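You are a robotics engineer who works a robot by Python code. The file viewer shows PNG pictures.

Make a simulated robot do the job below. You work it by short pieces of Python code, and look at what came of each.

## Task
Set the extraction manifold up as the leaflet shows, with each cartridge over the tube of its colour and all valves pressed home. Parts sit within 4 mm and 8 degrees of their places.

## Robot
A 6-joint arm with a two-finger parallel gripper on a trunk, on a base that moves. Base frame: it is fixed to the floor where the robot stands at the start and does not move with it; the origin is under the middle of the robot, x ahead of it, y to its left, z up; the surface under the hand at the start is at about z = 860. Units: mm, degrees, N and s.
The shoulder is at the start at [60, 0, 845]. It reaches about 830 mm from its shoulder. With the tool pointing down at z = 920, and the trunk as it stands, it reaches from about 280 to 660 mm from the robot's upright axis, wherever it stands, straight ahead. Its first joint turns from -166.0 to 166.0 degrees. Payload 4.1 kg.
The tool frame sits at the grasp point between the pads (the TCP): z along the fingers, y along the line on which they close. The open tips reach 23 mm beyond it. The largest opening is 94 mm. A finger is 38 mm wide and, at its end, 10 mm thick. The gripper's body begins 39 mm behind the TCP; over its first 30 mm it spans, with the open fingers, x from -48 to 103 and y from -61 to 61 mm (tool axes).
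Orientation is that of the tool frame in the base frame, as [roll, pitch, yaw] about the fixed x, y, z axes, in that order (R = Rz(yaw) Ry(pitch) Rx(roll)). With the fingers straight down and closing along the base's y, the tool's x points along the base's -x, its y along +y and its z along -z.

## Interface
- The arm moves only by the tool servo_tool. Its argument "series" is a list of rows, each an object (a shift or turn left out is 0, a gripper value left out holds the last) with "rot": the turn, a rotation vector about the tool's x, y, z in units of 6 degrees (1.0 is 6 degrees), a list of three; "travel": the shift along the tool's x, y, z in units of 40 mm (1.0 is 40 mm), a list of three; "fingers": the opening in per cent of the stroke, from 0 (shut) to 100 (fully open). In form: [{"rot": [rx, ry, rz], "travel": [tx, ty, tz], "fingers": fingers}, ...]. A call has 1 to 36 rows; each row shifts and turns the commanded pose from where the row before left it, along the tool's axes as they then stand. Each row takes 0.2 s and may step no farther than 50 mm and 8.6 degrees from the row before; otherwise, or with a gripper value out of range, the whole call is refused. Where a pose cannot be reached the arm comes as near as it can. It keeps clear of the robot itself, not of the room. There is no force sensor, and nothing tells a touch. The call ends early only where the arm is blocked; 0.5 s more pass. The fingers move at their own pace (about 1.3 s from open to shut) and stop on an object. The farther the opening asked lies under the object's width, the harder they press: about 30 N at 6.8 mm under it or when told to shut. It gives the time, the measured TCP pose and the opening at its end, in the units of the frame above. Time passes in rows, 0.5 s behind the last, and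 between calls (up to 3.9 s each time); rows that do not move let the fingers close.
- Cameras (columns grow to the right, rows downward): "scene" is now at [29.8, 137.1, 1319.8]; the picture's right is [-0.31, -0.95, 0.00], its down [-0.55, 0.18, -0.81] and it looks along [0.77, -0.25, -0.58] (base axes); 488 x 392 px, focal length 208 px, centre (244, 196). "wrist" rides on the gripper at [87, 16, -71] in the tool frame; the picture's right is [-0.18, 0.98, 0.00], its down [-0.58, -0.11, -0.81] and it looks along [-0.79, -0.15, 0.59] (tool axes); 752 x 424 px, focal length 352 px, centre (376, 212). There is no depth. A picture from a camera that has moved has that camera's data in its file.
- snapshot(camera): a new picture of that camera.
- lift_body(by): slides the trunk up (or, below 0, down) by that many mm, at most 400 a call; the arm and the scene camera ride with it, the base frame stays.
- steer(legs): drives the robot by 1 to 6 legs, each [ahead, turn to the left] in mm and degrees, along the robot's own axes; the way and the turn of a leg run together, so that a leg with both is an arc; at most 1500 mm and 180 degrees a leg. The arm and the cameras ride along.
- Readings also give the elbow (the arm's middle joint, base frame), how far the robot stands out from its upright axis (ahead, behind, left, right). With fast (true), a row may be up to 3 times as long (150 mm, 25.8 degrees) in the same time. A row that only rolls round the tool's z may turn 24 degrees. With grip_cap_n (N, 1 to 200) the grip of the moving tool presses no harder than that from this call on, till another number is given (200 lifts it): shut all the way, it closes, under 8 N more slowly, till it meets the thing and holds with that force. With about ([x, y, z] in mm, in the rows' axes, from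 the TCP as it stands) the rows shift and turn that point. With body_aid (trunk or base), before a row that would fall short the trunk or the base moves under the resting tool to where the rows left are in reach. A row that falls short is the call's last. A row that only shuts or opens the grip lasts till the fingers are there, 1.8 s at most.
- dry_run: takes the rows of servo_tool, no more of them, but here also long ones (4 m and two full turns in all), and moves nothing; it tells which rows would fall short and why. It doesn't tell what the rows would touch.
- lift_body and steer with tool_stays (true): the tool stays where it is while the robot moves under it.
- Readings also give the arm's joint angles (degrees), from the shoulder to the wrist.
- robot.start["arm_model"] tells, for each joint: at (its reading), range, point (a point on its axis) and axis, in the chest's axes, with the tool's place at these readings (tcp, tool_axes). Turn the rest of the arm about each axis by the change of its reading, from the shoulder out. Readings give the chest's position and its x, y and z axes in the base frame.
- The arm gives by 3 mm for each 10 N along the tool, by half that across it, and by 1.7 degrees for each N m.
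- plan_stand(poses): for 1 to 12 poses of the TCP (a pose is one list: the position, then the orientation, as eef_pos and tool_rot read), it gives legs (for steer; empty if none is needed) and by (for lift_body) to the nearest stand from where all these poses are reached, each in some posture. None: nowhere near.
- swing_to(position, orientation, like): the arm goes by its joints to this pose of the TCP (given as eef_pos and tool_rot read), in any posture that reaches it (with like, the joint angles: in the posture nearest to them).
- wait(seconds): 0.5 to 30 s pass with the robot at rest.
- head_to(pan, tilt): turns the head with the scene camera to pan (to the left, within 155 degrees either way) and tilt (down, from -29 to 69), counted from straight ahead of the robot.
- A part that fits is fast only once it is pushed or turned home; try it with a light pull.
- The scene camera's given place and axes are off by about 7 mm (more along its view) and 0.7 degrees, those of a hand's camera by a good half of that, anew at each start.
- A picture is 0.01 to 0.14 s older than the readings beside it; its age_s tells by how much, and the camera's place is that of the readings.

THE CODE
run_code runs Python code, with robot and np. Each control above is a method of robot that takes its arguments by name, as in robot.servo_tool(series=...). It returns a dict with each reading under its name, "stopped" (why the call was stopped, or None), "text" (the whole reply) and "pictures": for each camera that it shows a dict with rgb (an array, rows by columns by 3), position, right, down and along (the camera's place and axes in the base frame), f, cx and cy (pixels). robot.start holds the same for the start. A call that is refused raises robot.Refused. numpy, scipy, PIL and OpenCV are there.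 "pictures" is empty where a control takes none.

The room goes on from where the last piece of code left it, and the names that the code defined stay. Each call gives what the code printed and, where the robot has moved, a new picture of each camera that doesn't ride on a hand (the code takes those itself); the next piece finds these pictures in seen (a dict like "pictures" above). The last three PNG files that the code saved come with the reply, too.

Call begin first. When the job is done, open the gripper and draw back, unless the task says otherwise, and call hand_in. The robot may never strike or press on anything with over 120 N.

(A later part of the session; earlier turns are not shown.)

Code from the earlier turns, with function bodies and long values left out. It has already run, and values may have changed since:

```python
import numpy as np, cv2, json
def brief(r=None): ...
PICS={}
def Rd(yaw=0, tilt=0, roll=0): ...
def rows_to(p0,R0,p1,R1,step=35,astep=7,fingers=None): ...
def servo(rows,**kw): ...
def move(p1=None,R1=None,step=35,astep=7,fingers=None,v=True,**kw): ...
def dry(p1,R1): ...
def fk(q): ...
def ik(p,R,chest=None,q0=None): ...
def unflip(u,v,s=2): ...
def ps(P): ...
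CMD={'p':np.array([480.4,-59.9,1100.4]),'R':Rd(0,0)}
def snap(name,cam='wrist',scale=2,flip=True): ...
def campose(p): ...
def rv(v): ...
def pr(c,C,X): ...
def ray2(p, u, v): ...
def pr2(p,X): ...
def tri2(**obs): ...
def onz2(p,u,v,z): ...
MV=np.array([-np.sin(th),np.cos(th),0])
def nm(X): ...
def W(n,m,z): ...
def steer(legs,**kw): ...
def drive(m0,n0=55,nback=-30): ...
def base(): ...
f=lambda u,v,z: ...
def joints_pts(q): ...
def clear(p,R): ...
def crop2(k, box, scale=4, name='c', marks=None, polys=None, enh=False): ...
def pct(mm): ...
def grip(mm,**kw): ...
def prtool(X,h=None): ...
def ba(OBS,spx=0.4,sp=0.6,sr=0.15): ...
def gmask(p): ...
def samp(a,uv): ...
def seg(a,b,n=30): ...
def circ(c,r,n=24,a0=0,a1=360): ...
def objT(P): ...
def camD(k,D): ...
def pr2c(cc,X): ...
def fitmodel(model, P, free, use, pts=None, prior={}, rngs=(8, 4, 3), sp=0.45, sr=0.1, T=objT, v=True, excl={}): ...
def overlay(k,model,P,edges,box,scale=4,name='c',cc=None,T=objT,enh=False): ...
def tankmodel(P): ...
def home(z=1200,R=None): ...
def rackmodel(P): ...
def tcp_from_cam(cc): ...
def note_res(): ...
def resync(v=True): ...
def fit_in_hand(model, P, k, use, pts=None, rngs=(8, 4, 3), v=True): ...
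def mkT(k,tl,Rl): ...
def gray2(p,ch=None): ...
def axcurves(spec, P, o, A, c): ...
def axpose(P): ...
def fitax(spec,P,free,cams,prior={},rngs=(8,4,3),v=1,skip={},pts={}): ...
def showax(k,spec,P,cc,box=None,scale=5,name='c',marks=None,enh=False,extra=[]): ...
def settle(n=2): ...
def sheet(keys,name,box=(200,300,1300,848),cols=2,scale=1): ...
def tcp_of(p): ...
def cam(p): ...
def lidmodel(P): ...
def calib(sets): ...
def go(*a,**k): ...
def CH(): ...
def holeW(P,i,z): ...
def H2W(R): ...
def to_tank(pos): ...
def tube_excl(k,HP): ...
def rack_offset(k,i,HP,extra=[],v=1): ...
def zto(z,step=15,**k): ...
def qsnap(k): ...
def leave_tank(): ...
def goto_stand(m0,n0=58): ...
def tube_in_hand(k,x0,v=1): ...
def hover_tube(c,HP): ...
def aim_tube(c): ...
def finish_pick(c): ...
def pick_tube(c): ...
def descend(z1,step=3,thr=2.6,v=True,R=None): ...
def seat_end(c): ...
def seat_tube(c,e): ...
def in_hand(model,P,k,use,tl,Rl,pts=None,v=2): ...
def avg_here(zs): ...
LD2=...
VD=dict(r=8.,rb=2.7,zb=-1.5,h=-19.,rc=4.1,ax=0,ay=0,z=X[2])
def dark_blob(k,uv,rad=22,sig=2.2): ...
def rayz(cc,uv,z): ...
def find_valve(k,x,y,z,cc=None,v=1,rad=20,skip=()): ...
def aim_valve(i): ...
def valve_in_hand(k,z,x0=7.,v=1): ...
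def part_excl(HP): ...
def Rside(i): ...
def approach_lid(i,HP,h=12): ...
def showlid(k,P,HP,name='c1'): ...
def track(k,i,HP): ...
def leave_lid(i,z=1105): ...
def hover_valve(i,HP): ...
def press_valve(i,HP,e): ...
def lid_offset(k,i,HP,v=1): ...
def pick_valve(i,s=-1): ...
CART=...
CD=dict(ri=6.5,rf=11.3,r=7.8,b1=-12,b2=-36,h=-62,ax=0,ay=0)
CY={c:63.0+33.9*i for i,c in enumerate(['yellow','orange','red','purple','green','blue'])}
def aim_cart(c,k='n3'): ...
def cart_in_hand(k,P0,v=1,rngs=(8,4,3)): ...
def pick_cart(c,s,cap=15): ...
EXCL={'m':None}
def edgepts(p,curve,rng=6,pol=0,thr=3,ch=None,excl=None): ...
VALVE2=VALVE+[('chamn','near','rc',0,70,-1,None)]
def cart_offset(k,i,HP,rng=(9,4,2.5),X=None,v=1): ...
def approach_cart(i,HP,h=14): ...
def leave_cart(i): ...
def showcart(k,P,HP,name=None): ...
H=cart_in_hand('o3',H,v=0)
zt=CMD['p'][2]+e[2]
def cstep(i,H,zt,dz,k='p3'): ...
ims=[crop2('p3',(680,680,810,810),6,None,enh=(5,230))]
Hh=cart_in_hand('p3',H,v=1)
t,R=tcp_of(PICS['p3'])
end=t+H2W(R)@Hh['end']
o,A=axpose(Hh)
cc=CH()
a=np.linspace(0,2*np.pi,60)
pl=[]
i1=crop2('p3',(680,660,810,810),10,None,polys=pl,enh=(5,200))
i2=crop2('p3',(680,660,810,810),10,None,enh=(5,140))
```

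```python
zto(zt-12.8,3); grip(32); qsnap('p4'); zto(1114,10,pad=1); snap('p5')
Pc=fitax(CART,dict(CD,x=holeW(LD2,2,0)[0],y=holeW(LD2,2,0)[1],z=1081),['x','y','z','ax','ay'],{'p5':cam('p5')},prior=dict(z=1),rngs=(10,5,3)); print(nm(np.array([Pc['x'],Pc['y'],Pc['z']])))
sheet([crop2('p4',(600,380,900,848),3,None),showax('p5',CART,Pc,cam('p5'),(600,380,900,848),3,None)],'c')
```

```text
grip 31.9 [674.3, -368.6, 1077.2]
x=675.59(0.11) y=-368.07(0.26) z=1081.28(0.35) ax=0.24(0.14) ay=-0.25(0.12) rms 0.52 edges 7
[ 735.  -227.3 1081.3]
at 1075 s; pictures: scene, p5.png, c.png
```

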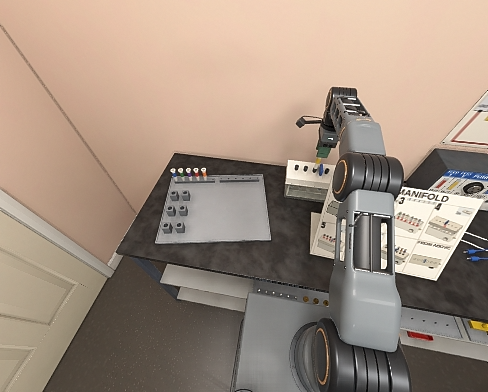

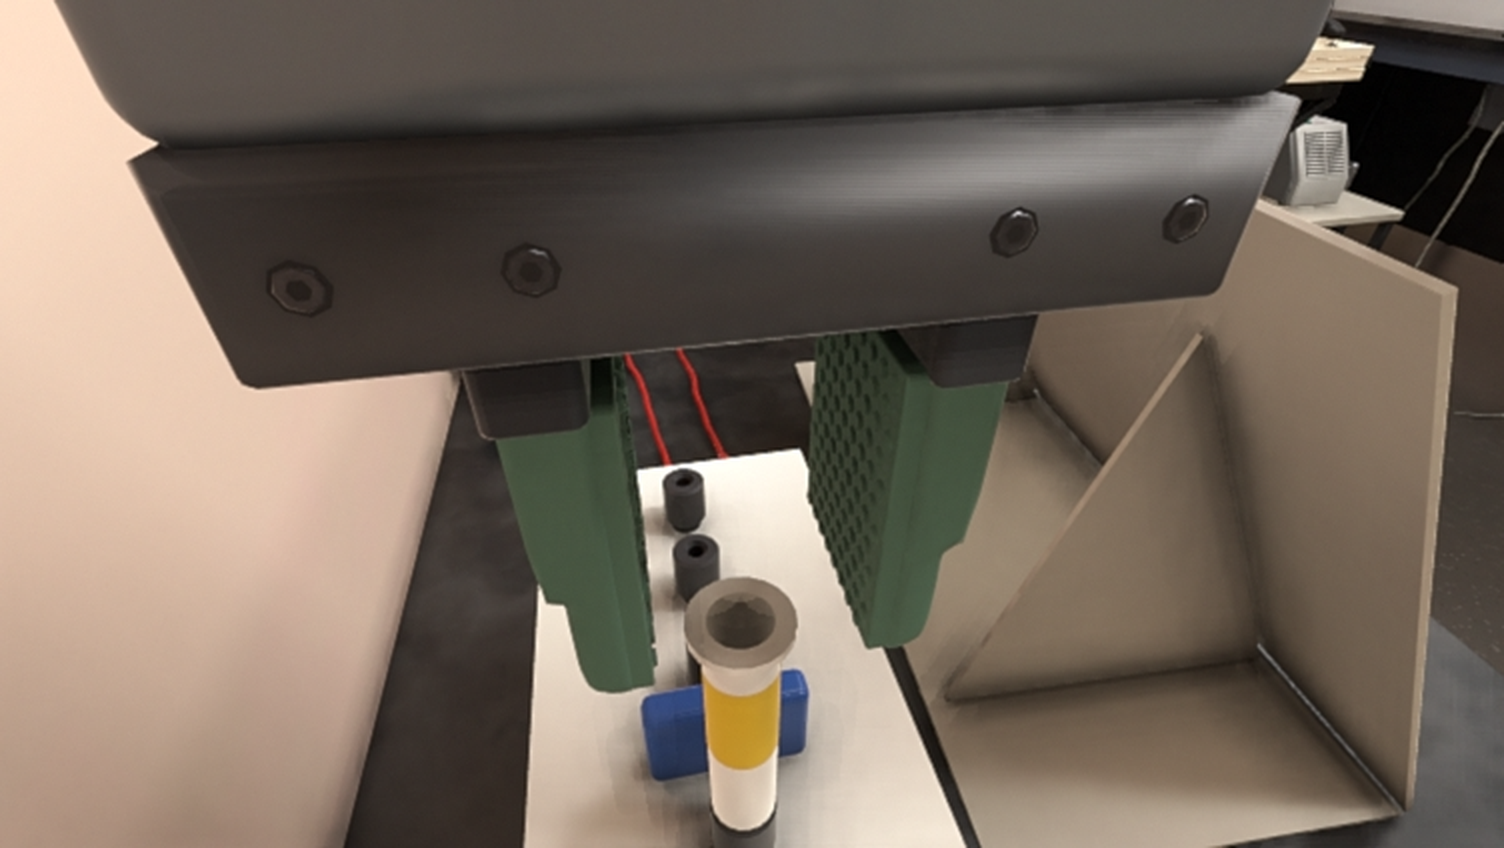

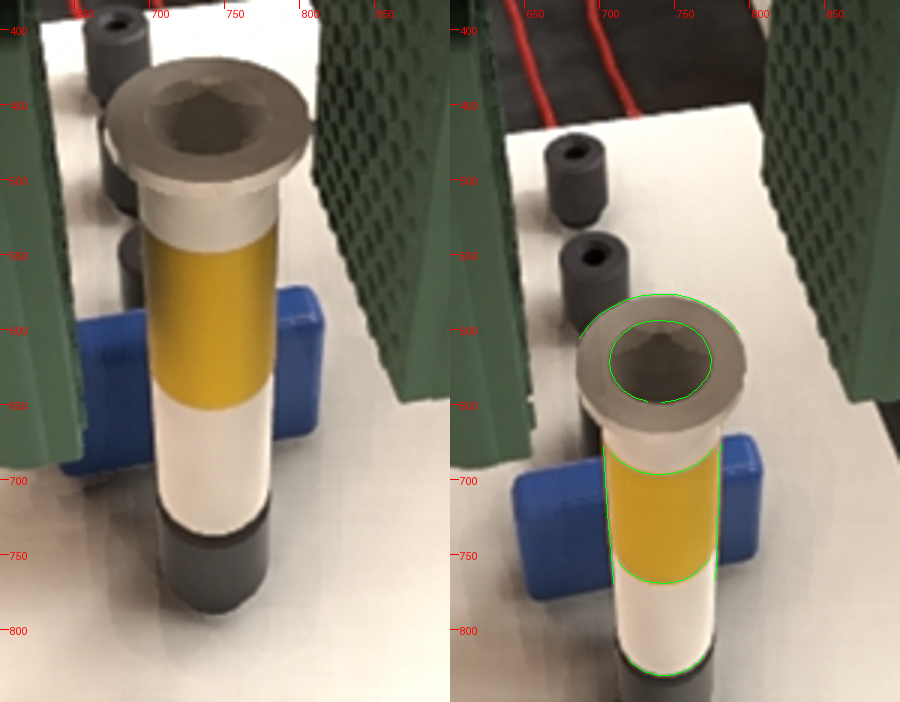

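```python
leave_cart(2); goto_stand(330,58); print(base()); brief()
for s in (-1,1):
    RV=Rd(0.2+90*s,0); pos=np.array([750.7,CY['blue'],940.]); print(s,ik(pos,RV))
```

```text
steer [[-88.9, 0.0], [0.0, 90.0], [561.5, 0.0], [0.0, -90.0]] -> [-41.4 342.4 -10.8] t 1093.0 stop None
steer [[99.4, 0.0]] -> [ 55.9 341.7 -10.7] t 1094.2 stop None
(np.float64(55.86595210743762), np.float64(341.68332618834285), np.float64(-10.690755352458913))
t 1094.2 pos [499.0, 257.5, 1200.5] rot [-179.8, 0.1, 169.0] grip 31.9 J [-0.6, -7.3, 0.0, 118.8, -0.2, 68.4, 1.1] stop None trunk [-583.0, 7.0]
-1 (array([-2.7, 57.8, 69. ,  0. , 53.3, 81.8]), np.float64(0.0))
1 (array([ -2.7,  57.8,  69. ,   0. ,  53.3, -98.2]), np.float64(0.0))
at 1094 s; pictures: scene
```

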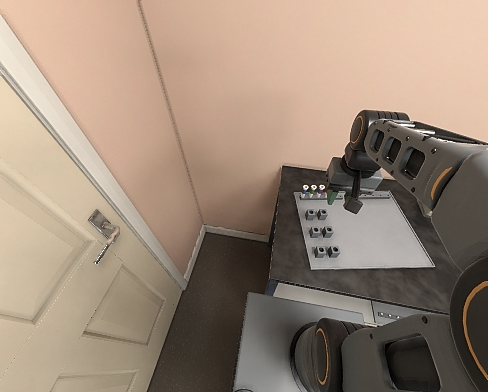

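```python
HP=pick_cart('blue',-1)
sheet([crop2('n3',(500,340,1000,848),2,None),crop2('n5',(500,340,1000,848),2,None),showax('n6',HP['spec'],HP,CH(),(500,340,1000,848),2,None,marks=[pr2c(CH(),HP['tip'])])],'c',cols=3)
```

```text
[-2.7 57.8 69.   0.  53.3 81.8] 0.0
resync 3 [ 0.67 -1.88 -0.03  0.18  0.21  0.  ]
x=749.78(0.07) y=233.10(0.21) z=944.48(0.27) ax=-0.06(0.12) ay=0.03(0.11) rms 0.56 edges 7
aim [-0.   0.2  0. ] tcp-cmd [-0.9  0.4 -0. ]
x=750.49(0.07) y=233.11(0.22) z=944.23(0.19) ax=0.16(0.14) ay=0.00(0.11) rms 0.76 edges 7
aim [-1.   0.4  0. ] tcp-cmd [ 0.8 -0.   0.1]
x=750.44(0.07) y=233.00(0.22) z=944.04(0.19) ax=0.21(0.14) ay=-0.01(0.11) rms 0.72 edges 7
aim [-1.3  0.2  0. ] tcp-cmd [2.  0.1 0. ]
grip 20.0 [750.9, 232.8, 941.5]
[941.1 941.1 941.1 941.1 941.  941.  941.  941. ]
x=0.05(0.23) y=0.11(0.09) z=3.00(0.20) ax=-0.73(0.10) ay=0.53(0.15) rms 0.76 edges 7
x=0.39(0.03) y=0.09(0.05) z=2.63(0.06) ax=-0.80(0.05) ay=0.51(0.06) rms 1.09 edges 7
tip [ -0.3  -1.  -73.8]
at 1109 s; pictures: scene, c.png
```

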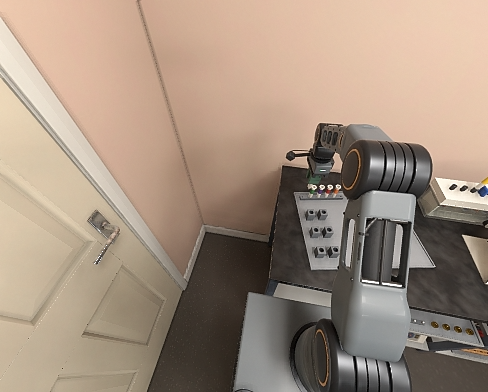

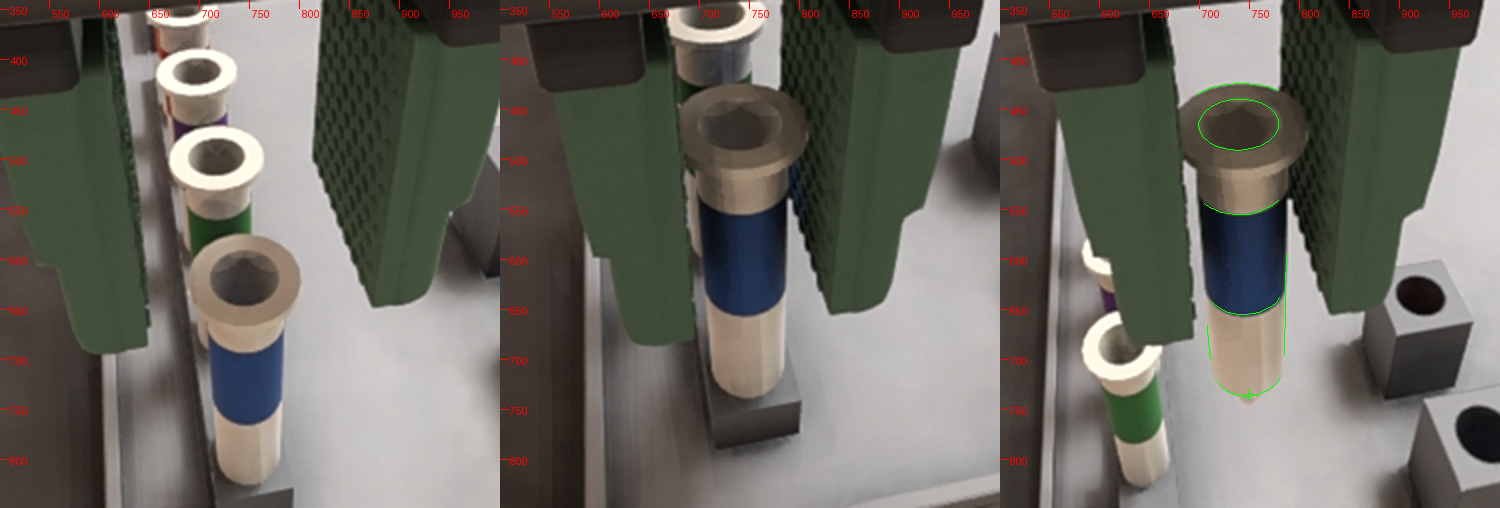

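```python
go([640,CY['blue'],1110],Rd(-30,0),v=False); goto_stand(-270,58); print(base())
approach_cart(3,HP); snap('o1'); H=cart_in_hand('o1',HP); e,P=cart_offset('o1',3,H); print(track('o1',3,H)); showcart('o1',P,H,'c')
```

```text
steer [[-88.6, 0.0], [0.0, 89.3], [-612.5, 0.0], [0.0, -90.0]] -> [ -22.7 -275.4  -10.2] t 1124.7 stop None
steer [[0.0, -1.2]] -> [ -22.5 -275.6  -11.4] t 1125.4 stop None
steer [[80.5, 0.0]] -> [  58.7 -274.9  -11.4] t 1126.5 stop None
(np.float64(58.69834613936188), np.float64(-274.9217236969528), np.float64(-11.420051702861409))
{'q': [-0.1, 54.9, 43.5, 0.0, 81.7, -89.6], 'ikerr': np.float64(0.0), 'fore': np.float64(186.0), 'hand': np.float64(149.0)} 1103.6764176444656
resync 2 [ 0.92  0.1  -0.35  0.    0.    0.02]
x=0.34(0.16) y=0.04(0.04) z=2.76(0.14) ax=-0.64(0.05) ay=0.70(0.12) rms 0.72 edges 7
x=665.90(0.04) y=-415.30(0.05) rms 0.92 edges 7
socket - tip (n,m,z) [  0.3  -0.3 -13.2]  tcp-cmd [ 0.4 -0.3 -0.9] valve at [ 734.9 -275.5    0. ]
[  0.3   0.7 -35.3]
at 1136 s; pictures: scene, o1.png, c.png
```

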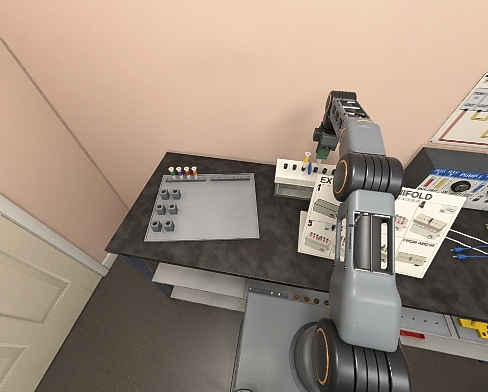

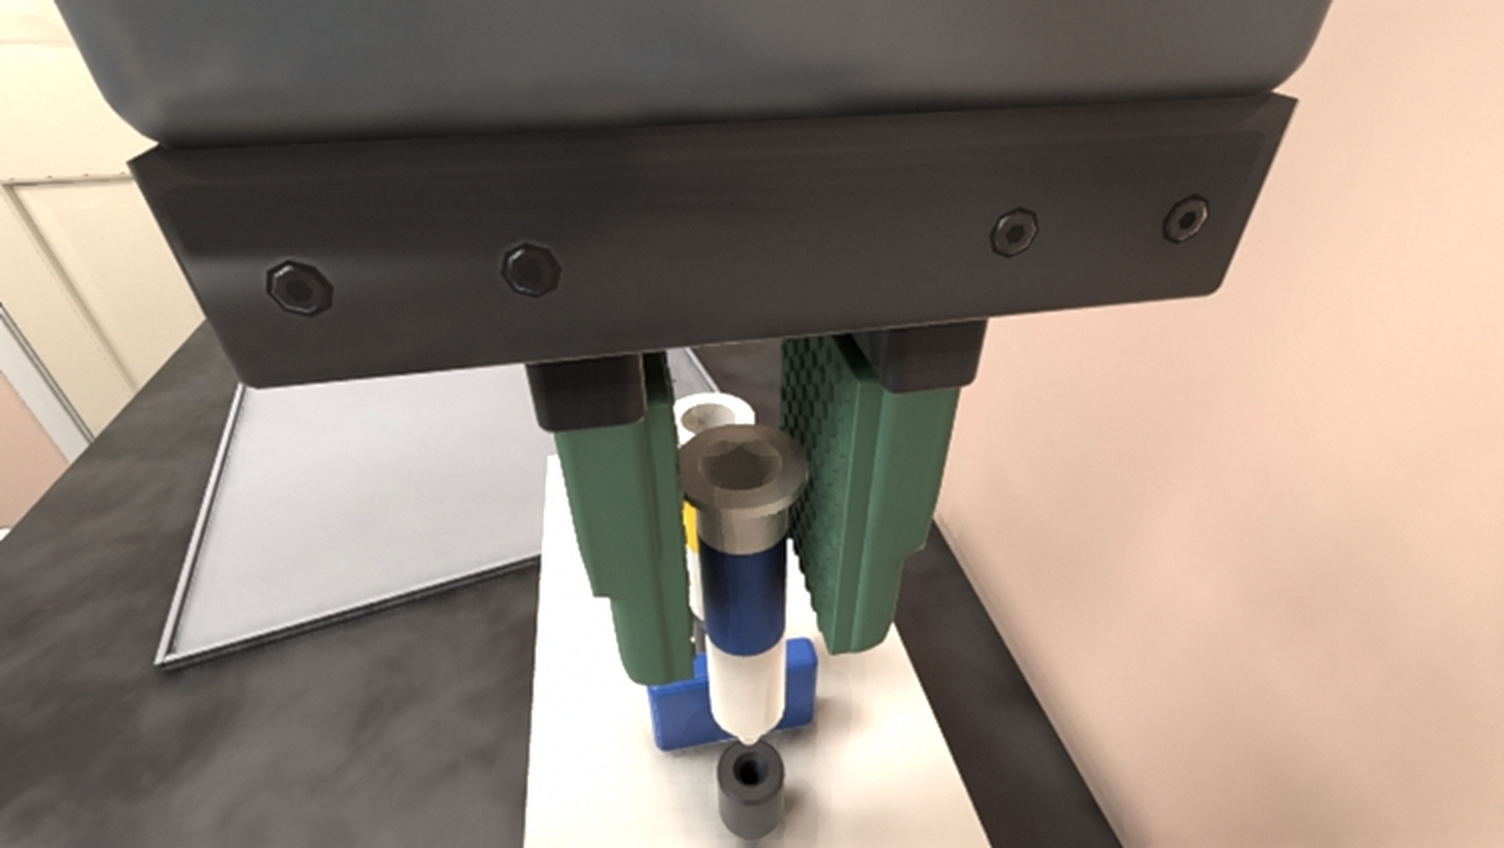

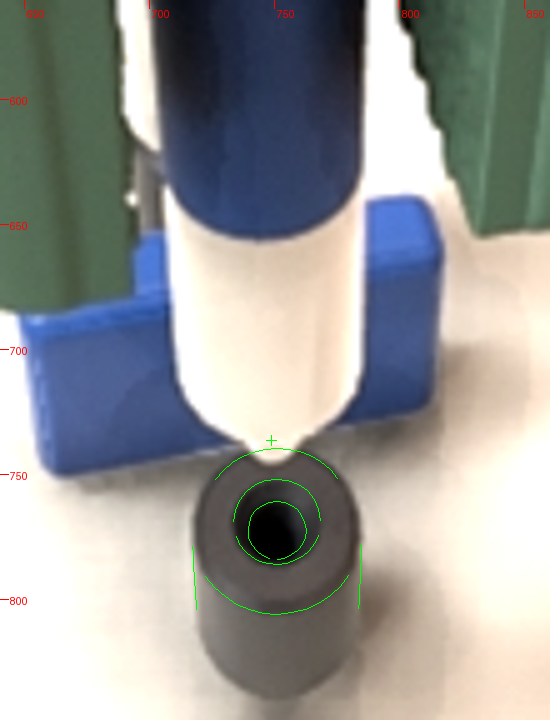

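```python
def cart_rel(k,i,H,X):
    d=track(k,i,H); t,R=tcp_of(PICS[k]); tip=t+H2W(R)@H['tip']; zv=tip[2]+d[2]+21.9
    EXCL['m']=part_excl(H)
    try: P=fitax(VALVE2,dict(VD,x=X[0],y=X[1],z=zv),['x','y'],{k:cam(k)},rngs=(9,4,2.5),v=0)
    finally: EXCL['m']=None
    e=np.array([P['x'],P['y'],zv])-tip; print('rel',nm(e),'lid',d,'rms %.2f n%d'%(P['rms'],P['nob']),'tcp-cmd',nm(t-CMD['p'])); return e,P
def hover_cart(i,H,P):
    e,P=cart_rel('o1',i,H,[P['x'],P['y']]); assert np.hypot(e[0],e[1])<4 and -17<e[2]<-10
    go(CMD['p']+[e[0],e[1],e[2]+4.5],step=3,pad=1,v=False)
    for it in range(3):
        qsnap('o3'); e,P=cart_rel('o3',i,H,[P['x'],P['y']]); assert np.hypot(e[0],e[1])<2.5
        if np.hypot(e[0],e[1])<0.55 or it==2: break
        go(CMD['p']+[.8*e[0],.8*e[1],0],step=3,pad=1,v=False)
    assert np.hypot(e[0],e[1])<1.0
    return e,showcart('o3',P,H,None)
def seat_cart(i,H,e):
    zt=CMD['p'][2]+e[2]; last=-9
    for dz in (0,2,4,6,9,11.5,13.5,15.5,17,18.5):
        dep,Hh=cstep(i,H,zt,dz)
        if dz<=9 and (dz-dep>2.8 or abs(Hh['tip'][0]-H['tip'][0])>3.5): zto(zt+4,3); raise RuntimeError('nozzle did not enter')
        if dz>=17 and dep-last<0.4: break
        last=dep
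    assert dep>11
    zto(zt-dep-0.7,3); return dep
def release_cart(i):
    grip(32); qsnap('p4'); zto(1114,10,pad=1); qsnap('p5'); X=holeW(LD2,i,0)
    Pc=fitax(CART,dict(CD,x=X[0],y=X[1],z=1081),['x','y','z','ax','ay'],{'p5':cam('p5')},prior=dict(z=1),rngs=(10,5,3)); print('cartridge at',nm(np.array([Pc['x'],Pc['y'],Pc['z']])),'hole',nm(X))
    return [crop2('p4',(600,380,900,848),3,None),showax('p5',CART,Pc,cam('p5'),(600,380,900,848),3,None)]
e,im0=hover_cart(3,H,P); dep=seat_cart(3,H,e)
sheet([im0,crop2('p3',(640,560,860,848),5,None,enh=(5,230))],'c')
```

```text
rel [  0.4  -0.2 -13.4] lid [  0.3   0.7 -35.3] rms 0.93 n7 tcp-cmd [ 0.4 -0.3 -0.9]
rel [ 0.1 -0.4 -4.3] lid [  0.1   0.3 -26.2] rms 1.00 n6 tcp-cmd [ 0.2  0.2 -0.1]
0 [  0.1  -0.1 -22.4] depth -0.6 tip [ -0.6  -0.8 -73.7] z 2.7 ax -0.7 ay 0.8 rms 0.7 tcp-cmd [ 0.6  0.6 -0. ]
2 [  0.7  -0.3 -20.9] depth 0.9 tip [ -0.6  -0.8 -73.7] z 2.7 ax -0.7 ay 0.7 rms 0.7 tcp-cmd [-0.1  0.8 -0.2]
4 [ -0.1  -0.7 -18.7] depth 3.1 tip [ -0.6  -0.8 -73.7] z 2.7 ax -0.6 ay 0.7 rms 0.7 tcp-cmd [0.3 1.1 0.5]
6 [  0.1  -0.1 -16.9] depth 4.9 tip [ -0.2  -0.9 -73.7] z 2.7 ax -0.7 ay 0.5 rms 0.8 tcp-cmd [-0.   0.3  0.4]
9 [ -0.1  -0.3 -14.4] depth 7.4 tip [ -0.3  -0.9 -73.6] z 2.8 ax -0.7 ay 0.5 rms 0.7 tcp-cmd [0.1 0.5 1.6]
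11.5 [  0.4  -0.6 -11.8] depth 10.0 tip [ -0.3  -0.9 -73.7] z 2.7 ax -0.7 ay 0.5 rms 0.7 tcp-cmd [-0.3  0.7  0.5]
13.5 [  0.4  -0.6 -10.1] depth 11.7 tip [ -0.3  -0.9 -73.6] z 2.8 ax -0.7 ay 0.4 rms 0.7 tcp-cmd [-1.6  0.8  1.2]
15.5 [  0.5  -0.6 -10.3] depth 11.5 tip [  0.2  -0.9 -73.6] z 2.9 ax -0.7 ay 0.0 rms 0.7 tcp-cmd [-1.6  0.3  3.2]
17 [  0.5  -0.6 -10.1] depth 11.7 tip [  0.2  -0.9 -73.6] z 2.8 ax -0.7 ay 0.1 rms 0.8 tcp-cmd [-1.7  0.3  4.7]
at 1143 s; pictures: scene, c.png
```

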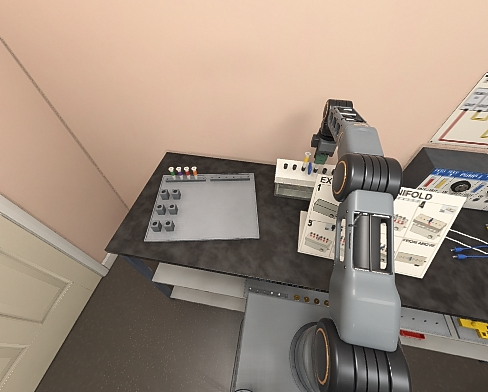

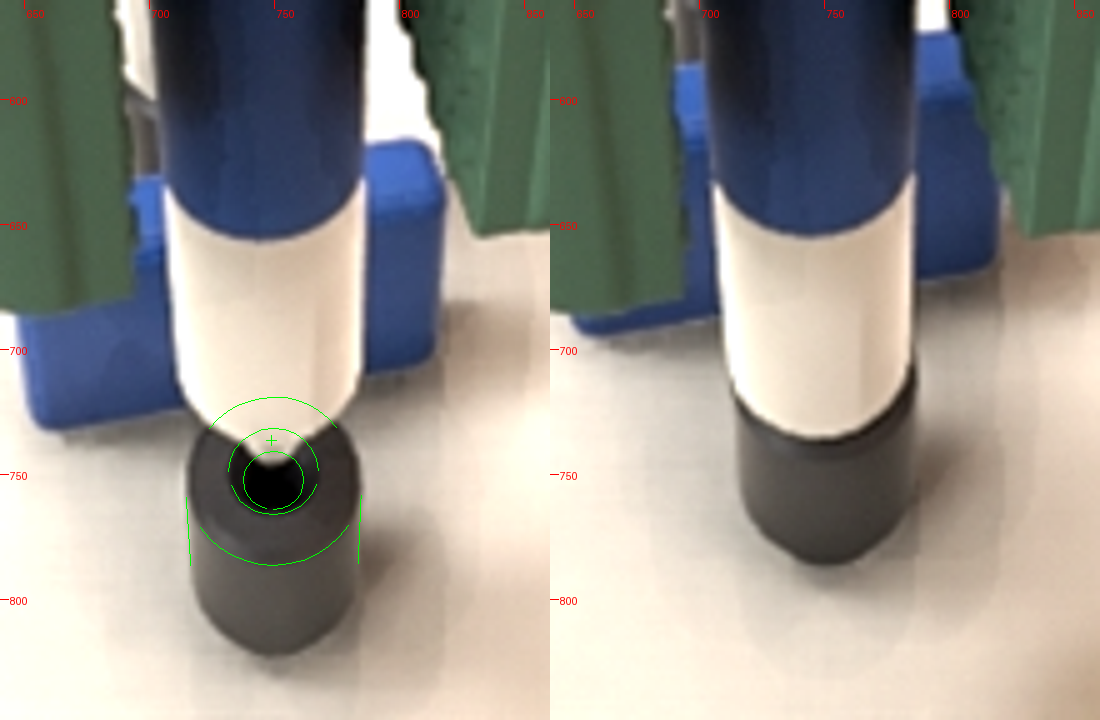

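```python
ims=release_cart(3); sheet(ims,'c1'); leave_cart(3); goto_stand(270,58); print(base())
HP=pick_cart('orange',1)
sheet([crop2('n3',(500,340,1000,848),2,None),crop2('n5',(500,340,1000,848),2,None),showax('n6',HP['spec'],HP,CH(),(500,340,1000,848),2,None,marks=[pr2c(CH(),HP['tip'])])],'c',cols=3)
```

```text
grip 31.8 [663.5, -413.6, 1078.1]
x=665.26(0.12) y=-413.82(0.27) z=1081.01(0.37) ax=-0.10(0.14) ay=-0.49(0.12) rms 0.69 edges 7
cartridge at [ 733.9 -274.2 1081. ] hole [ 734.3 -274.5    0. ]
steer [[-87.8, 0.0], [0.0, 90.0], [544.9, 0.0], [0.0, -90.0]] -> [-42.5 270.8 -11.8] t 1163.2 stop None
steer [[100.5, 0.0]] -> [ 59.4 272.1 -11.8] t 1164.4 stop None
(np.float64(59.38774976095568), np.float64(272.1067716510012), np.float64(-11.753798168374352))
[   2.4   62.6   59.7    0.    57.8 -104.3] 0.0
resync 3 [-0.52 -1.94 -1.42 -0.03 -0.09  0.  ]
x=751.29(0.07) y=97.00(0.20) z=944.53(0.26) ax=0.23(0.12) ay=-0.05(0.11) rms 0.52 edges 7
aim [0.5 0.2 0. ] tcp-cmd [ 0.1 -0.1 -0.5]
x=751.23(0.07) y=97.96(0.23) z=944.24(0.19) ax=-0.04(0.14) ay=-0.01(0.11) rms 0.83 edges 7
aim [0.4 0.2 0. ] tcp-cmd [-0.4  0.7  0.5]
grip 20.1 [751.5, 98.4, 941.2]
[941.6 941.3 941.5 941.5 941.3 941.3]
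x=-0.08(0.13) y=0.08(0.09) z=2.65(0.13) ax=-0.56(0.10) ay=0.10(0.00) rms 0.77 edges 7
x=0.26(0.14) y=0.01(0.05) z=2.30(0.11) ax=-0.51(0.09) ay=0.27(0.12) rms 0.87 edges 7
tip [ -0.1  -0.7 -74.1]
at 1179 s; pictures: scene, c1.png, c.png
```

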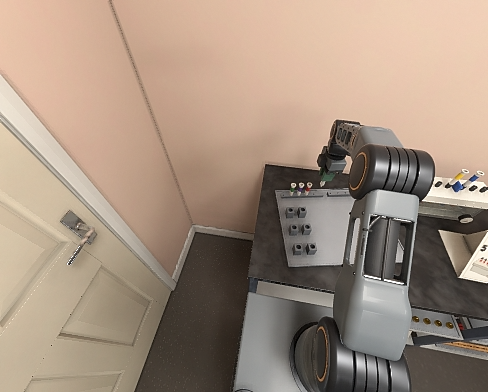

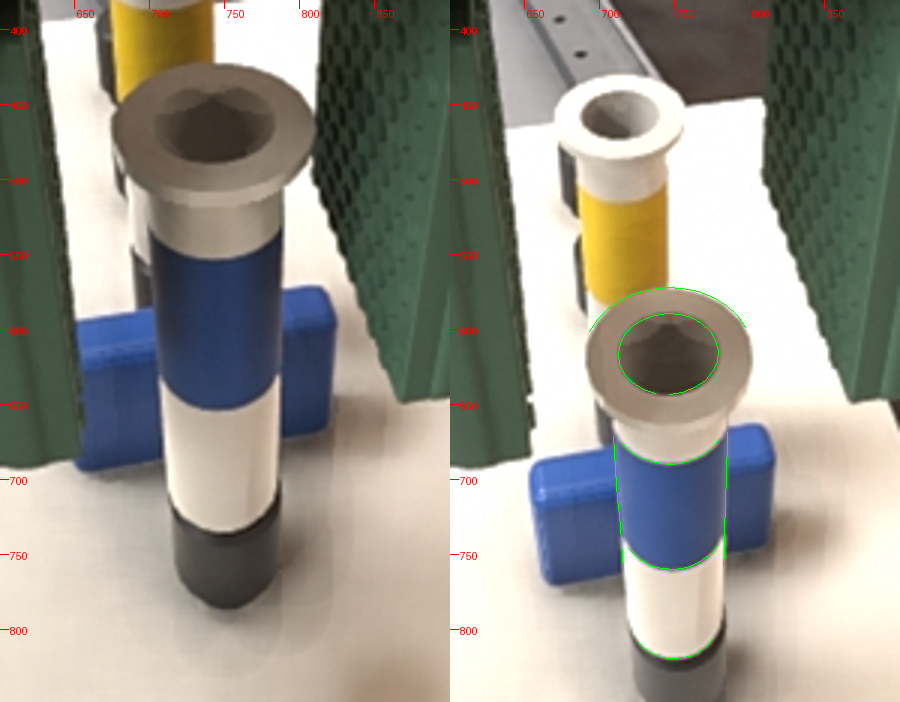

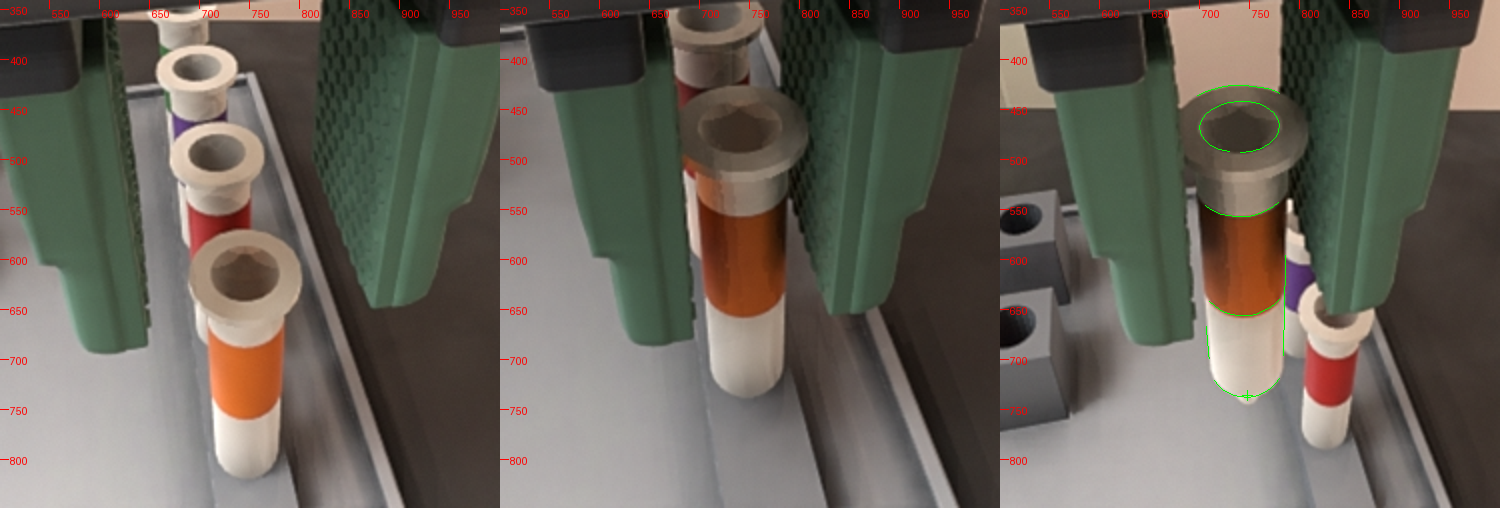

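```python
go([640,CY['orange'],1110],Rd(30,0),v=False); goto_stand(-290,58); print(base())
approach_cart(4,HP); snap('o1'); H=cart_in_hand('o1',HP); e,P=cart_offset('o1',4,H); print(track('o1',4,H)); showcart('o1',P,H,'c')
```

```text
steer [[-90.7, 0.0], [0.0, 90.4], [-562.1, 0.0], [0.0, -90.0]] -> [ -25.9 -285.   -11.1] t 1194.4 stop None
steer [[83.9, 0.0]] -> [  58.  -284.3  -11.1] t 1195.7 stop None
(np.float64(58.04635000025762), np.float64(-284.3363347369583), np.float64(-11.063846091540467))
{'q': [2.8, 55.3, 42.6, 0.0, 82.1, -92.1], 'ikerr': np.float64(0.0), 'fore': np.float64(186.0), 'hand': np.float64(151.0)} 1104.0173216135552
resync 2 [-0.78  1.97  0.78  0.03  0.13  0.02]
x=0.55(0.21) y=-0.02(0.08) z=2.08(0.18) ax=-0.44(0.10) ay=0.41(0.16) rms 0.90 edges 7
x=658.70(0.04) y=-449.73(0.05) rms 0.79 edges 7
socket - tip (n,m,z) [  0.1  -0.9 -14. ]  tcp-cmd [0.2 0.5 0.2] valve at [ 734.6 -310.7    0. ]
[  0.   -0.8 -34.9]
at 1204 s; pictures: scene, o1.png, c.png
```

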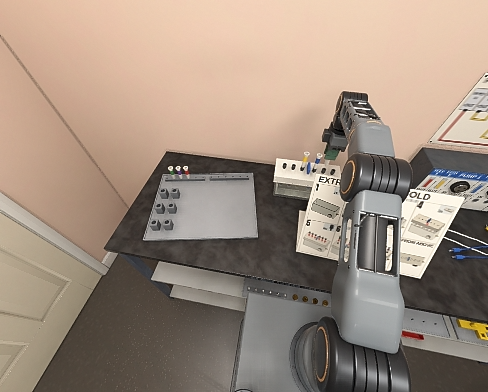

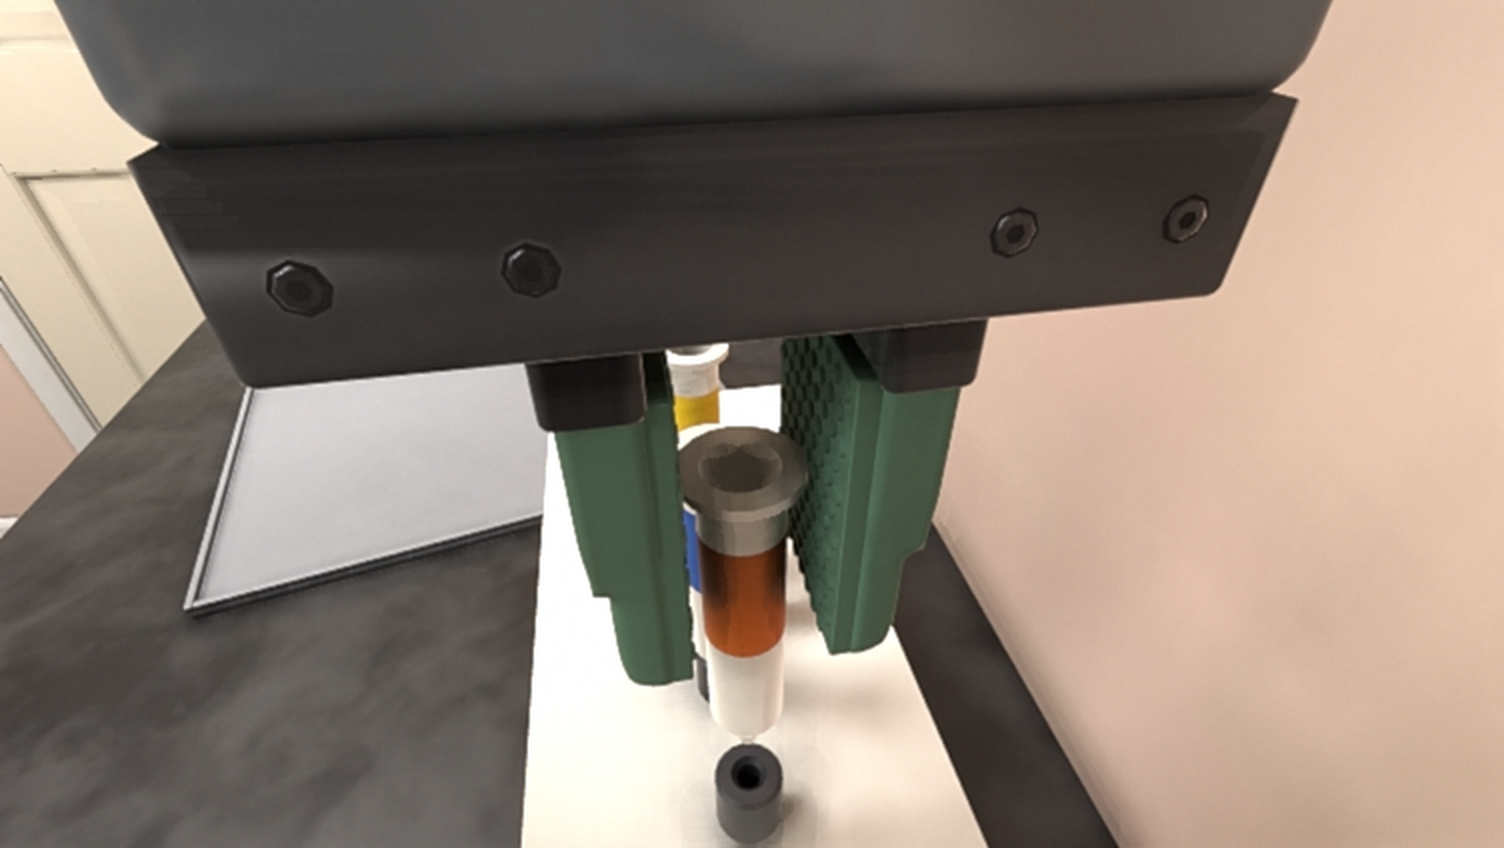

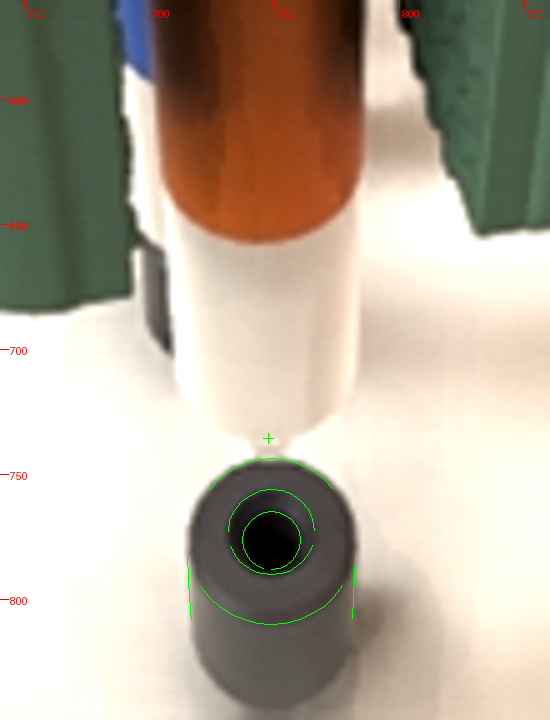

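```python
e,im0=hover_cart(4,HP,P); dep=seat_cart(4,HP,e)
sheet([im0,crop2('p3',(640,560,860,848),5,None,enh=(5,230))],'c')
```

```text
rel [ -0.1  -1.3 -13.2] lid [ -0.   -0.7 -35.1] rms 0.78 n7 tcp-cmd [0.2 0.5 0.2]
rel [-0.7 -0.3 -4.7] lid [ -0.7   0.8 -26.6] rms 0.71 n6 tcp-cmd [ 0.7  0.4 -0.2]
rel [ 0.3  0.9 -4.6] lid [  0.4   0.7 -26.5] rms 0.89 n5 tcp-cmd [ 0.1  0.7 -1.1]
rel [ 0.3 -0.3 -5.5] lid [  0.4   0.6 -27.4] rms 0.73 n6 tcp-cmd [-0.2  0.1  0.4]
0 [  0.2   1.6 -21.8] depth 0.0 tip [ -0.2  -0.6 -74.2] z 2.2 ax -0.5 ay 0.5 rms 0.9 tcp-cmd [-0.1 -0.8  0.5]
2 [  0.4  -0.1 -19.6] depth 2.2 tip [ -0.2  -0.6 -74.1] z 2.3 ax -0.5 ay 0.4 rms 0.9 tcp-cmd [ 0.7  0.9 -0.1]
4 [  0.2  -0.3 -17.3] depth 4.5 tip [ -0.2  -0.7 -74.2] z 2.2 ax -0.6 ay 0.5 rms 0.8 tcp-cmd [-0.   1.1 -0.2]
6 [  0.1   0.  -15. ] depth 6.8 tip [ -0.2  -0.6 -74.2] z 2.2 ax -0.5 ay 0.5 rms 0.7 tcp-cmd [ 0.4  0.8 -0.4]
9 [ -0.    0.6 -12.4] depth 9.4 tip [  0.2  -0.7 -74.2] z 2.2 ax -0.6 ay 0.2 rms 0.8 tcp-cmd [ 0.3 -0.1 -0.4]
11.5 [ -0.    0.5 -10.5] depth 11.3 tip [  0.2  -0.7 -74. ] z 2.4 ax -0.6 ay 0.1 rms 0.8 tcp-cmd [ 0.3 -0.1 -0.1]
13.5 [ -0.    0.4 -10.3] depth 11.5 tip [  0.2  -0.7 -74.1] z 2.4 ax -0.6 ay 0.1 rms 0.8 tcp-cmd [ 0.1 -0.   1.9]
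15.5 [  0.1   0.1 -10.3] depth 11.5 tip [  0.2  -0.7 -74. ] z 2.4 ax -0.6 ay 0.1 rms 0.9 tcp-cmd [-0.1  0.3  4.9]
17 [  0.1   0.1 -10.2] depth 11.6 tip [  0.1  -0.7 -74. ] z 2.4 ax -0.5 ay 0.1 rms 0.8 tcp-cmd [-0.2  0.3  6.4]
at 1212 s; pictures: scene, c.png
```

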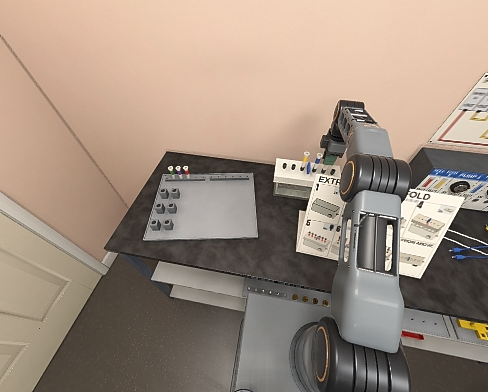

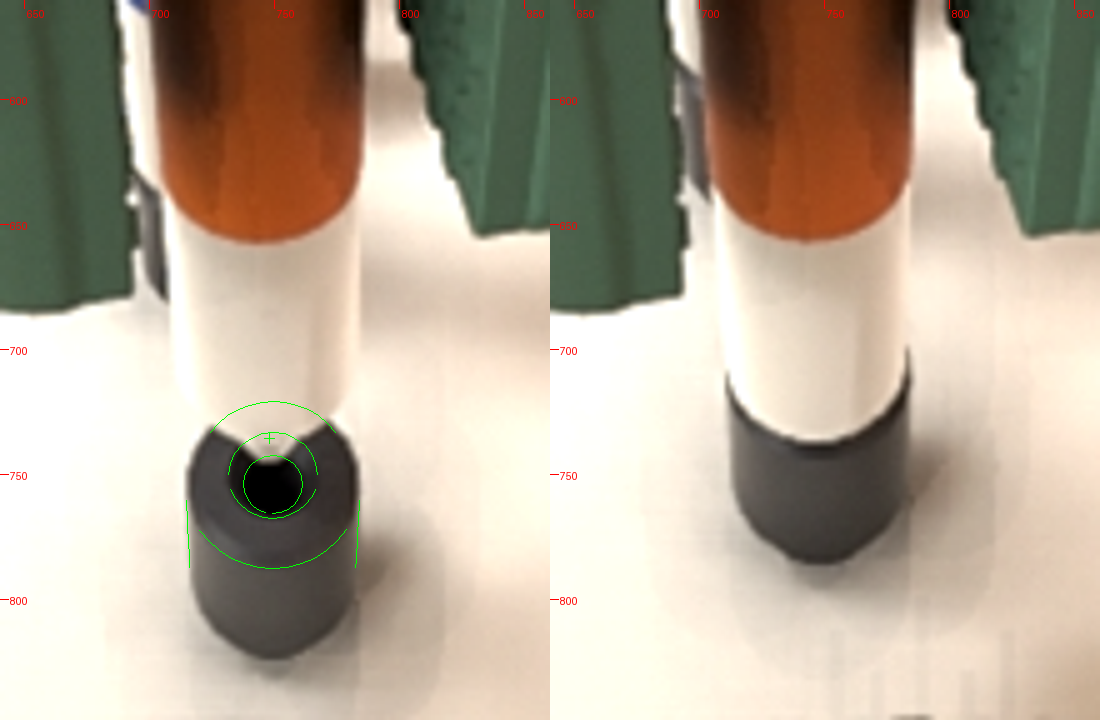

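```python
ims=release_cart(4); sheet(ims,'c1'); leave_cart(4); goto_stand(280,58); print(base())
HP=pick_cart('red',1)
sheet([crop2('n3',(500,340,1000,848),2,None),crop2('n5',(500,340,1000,848),2,None),showax('n6',HP['spec'],HP,CH(),(500,340,1000,848),2,None,marks=[pr2c(CH(),HP['tip'])])],'c',cols=3)
```

```text
grip 31.7 [656.9, -449.2, 1077.4]
x=657.65(0.12) y=-448.95(0.24) z=1081.33(0.33) ax=-0.12(0.14) ay=-0.14(0.13) rms 0.50 edges 7
cartridge at [ 733.4 -310.1 1081.3] hole [ 734.1 -310.5    0. ]
steer [[-87.9, 0.0], [0.0, 89.7], [564.8, 0.0], [0.0, -90.0]] -> [-14.4 280.1 -12.1] t 1231.9 stop None
steer [[72.4, 0.0]] -> [ 56.8 280.2 -12.1] t 1233.0 stop None
(np.float64(56.84518404461147), np.float64(280.1631579114824), np.float64(-12.122368920174807))
[  -0.4   61.3   61.8    0.    56.9 -101.9] 0.0
resync 3 [ 1.82 -1.12  0.03 -0.12  0.06  0.03]
x=750.61(0.08) y=132.46(0.25) z=944.12(0.33) ax=0.14(0.14) ay=-0.14(0.11) rms 0.70 edges 7
aim [0.4 0.2 0. ] tcp-cmd [-0.5  1.5 -0.8]
x=751.31(0.06) y=131.72(0.21) z=943.88(0.18) ax=-0.08(0.13) ay=-0.02(0.11) rms 0.70 edges 7
aim [ 0.  -0.8  0. ] tcp-cmd [ 0.2  1.5 -1.5]
grip 19.9 [750.4, 131.5, 940.4]
[942.2 941.5 939.5 939.5 940.1 940.1]
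x=0.37(0.09) y=0.05(0.09) z=4.27(0.10) ax=-0.15(0.10) ay=0.13(0.06) rms 0.75 edges 7
x=0.40(0.19) y=0.03(0.08) z=4.19(0.16) ax=-0.31(0.10) ay=0.15(0.14) rms 0.74 edges 7
tip [  0.2  -0.4 -72.2]
at 1247 s; pictures: scene, c1.png, c.png
```

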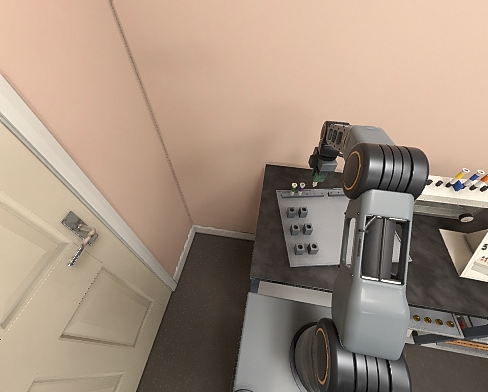

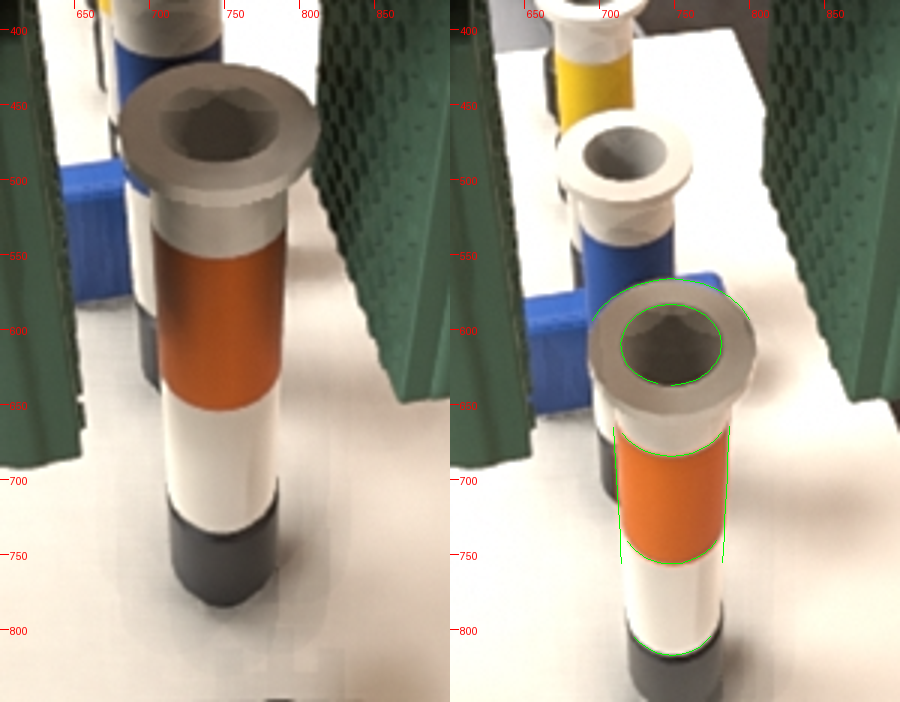

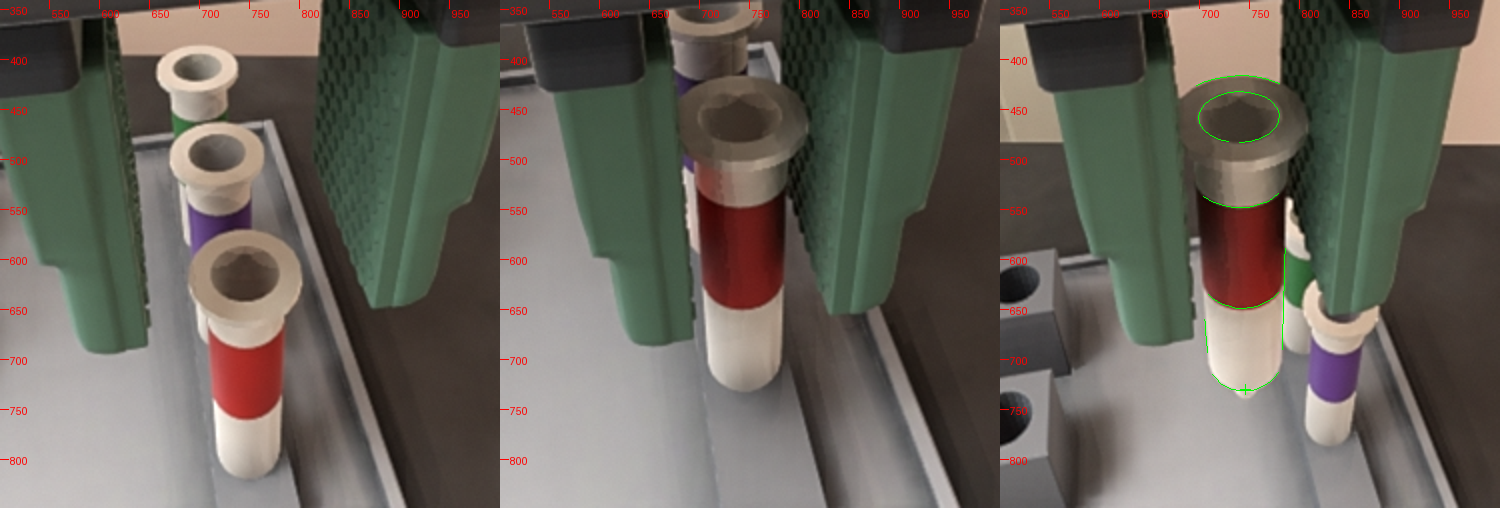

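```python
go([640,CY['red'],1110],Rd(30,0),v=False); goto_stand(-175,58); print(base())
approach_cart(1,HP); snap('o1'); H=cart_in_hand('o1',HP); e,P=cart_offset('o1',1,H); print(track('o1',1,H),H['tip']-HP['tip']); showcart('o1',P,H,'c')
```

```text
steer [[-90.1, 0.0], [0.0, 90.7], [-455.9, 0.0], [0.0, -90.0]] -> [ -15.9 -170.6   -9.3] t 1262.3 stop None
steer [[0.0, -2.1]] -> [ -15.9 -170.6  -11.5] t 1263.0 stop None
steer [[73.9, 0.0]] -> [  57.3 -170.6  -11.5] t 1264.1 stop None
(np.float64(57.2596753032385), np.float64(-170.64890736294709), np.float64(-11.531298109784752))
{'q': [1.7, 56.2, 41.0, 0.0, 82.9, 88.5], 'ikerr': np.float64(0.0), 'fore': np.float64(193.0), 'hand': np.float64(159.0)} 1102.1300923400522
resync 2 [ 1.51  0.25 -0.61  0.1   0.07  0.1 ]
x=0.80(0.03) y=-0.01(0.00) z=3.84(0.05) ax=-0.23(0.05) ay=0.27(0.09) rms 0.82 edges 7
x=682.18(0.04) y=-332.28(0.05) rms 0.65 edges 7
socket - tip (n,m,z) [ -0.7  -0.4 -13.4]  tcp-cmd [ 0.4  0.1 -0.3] valve at [ 734.4 -190.9    0. ]
[ -0.8  -0.  -34.7] [ 0.23879178  0.06174231 -0.34598831]
at 1273 s; pictures: scene, o1.png, c.png
```

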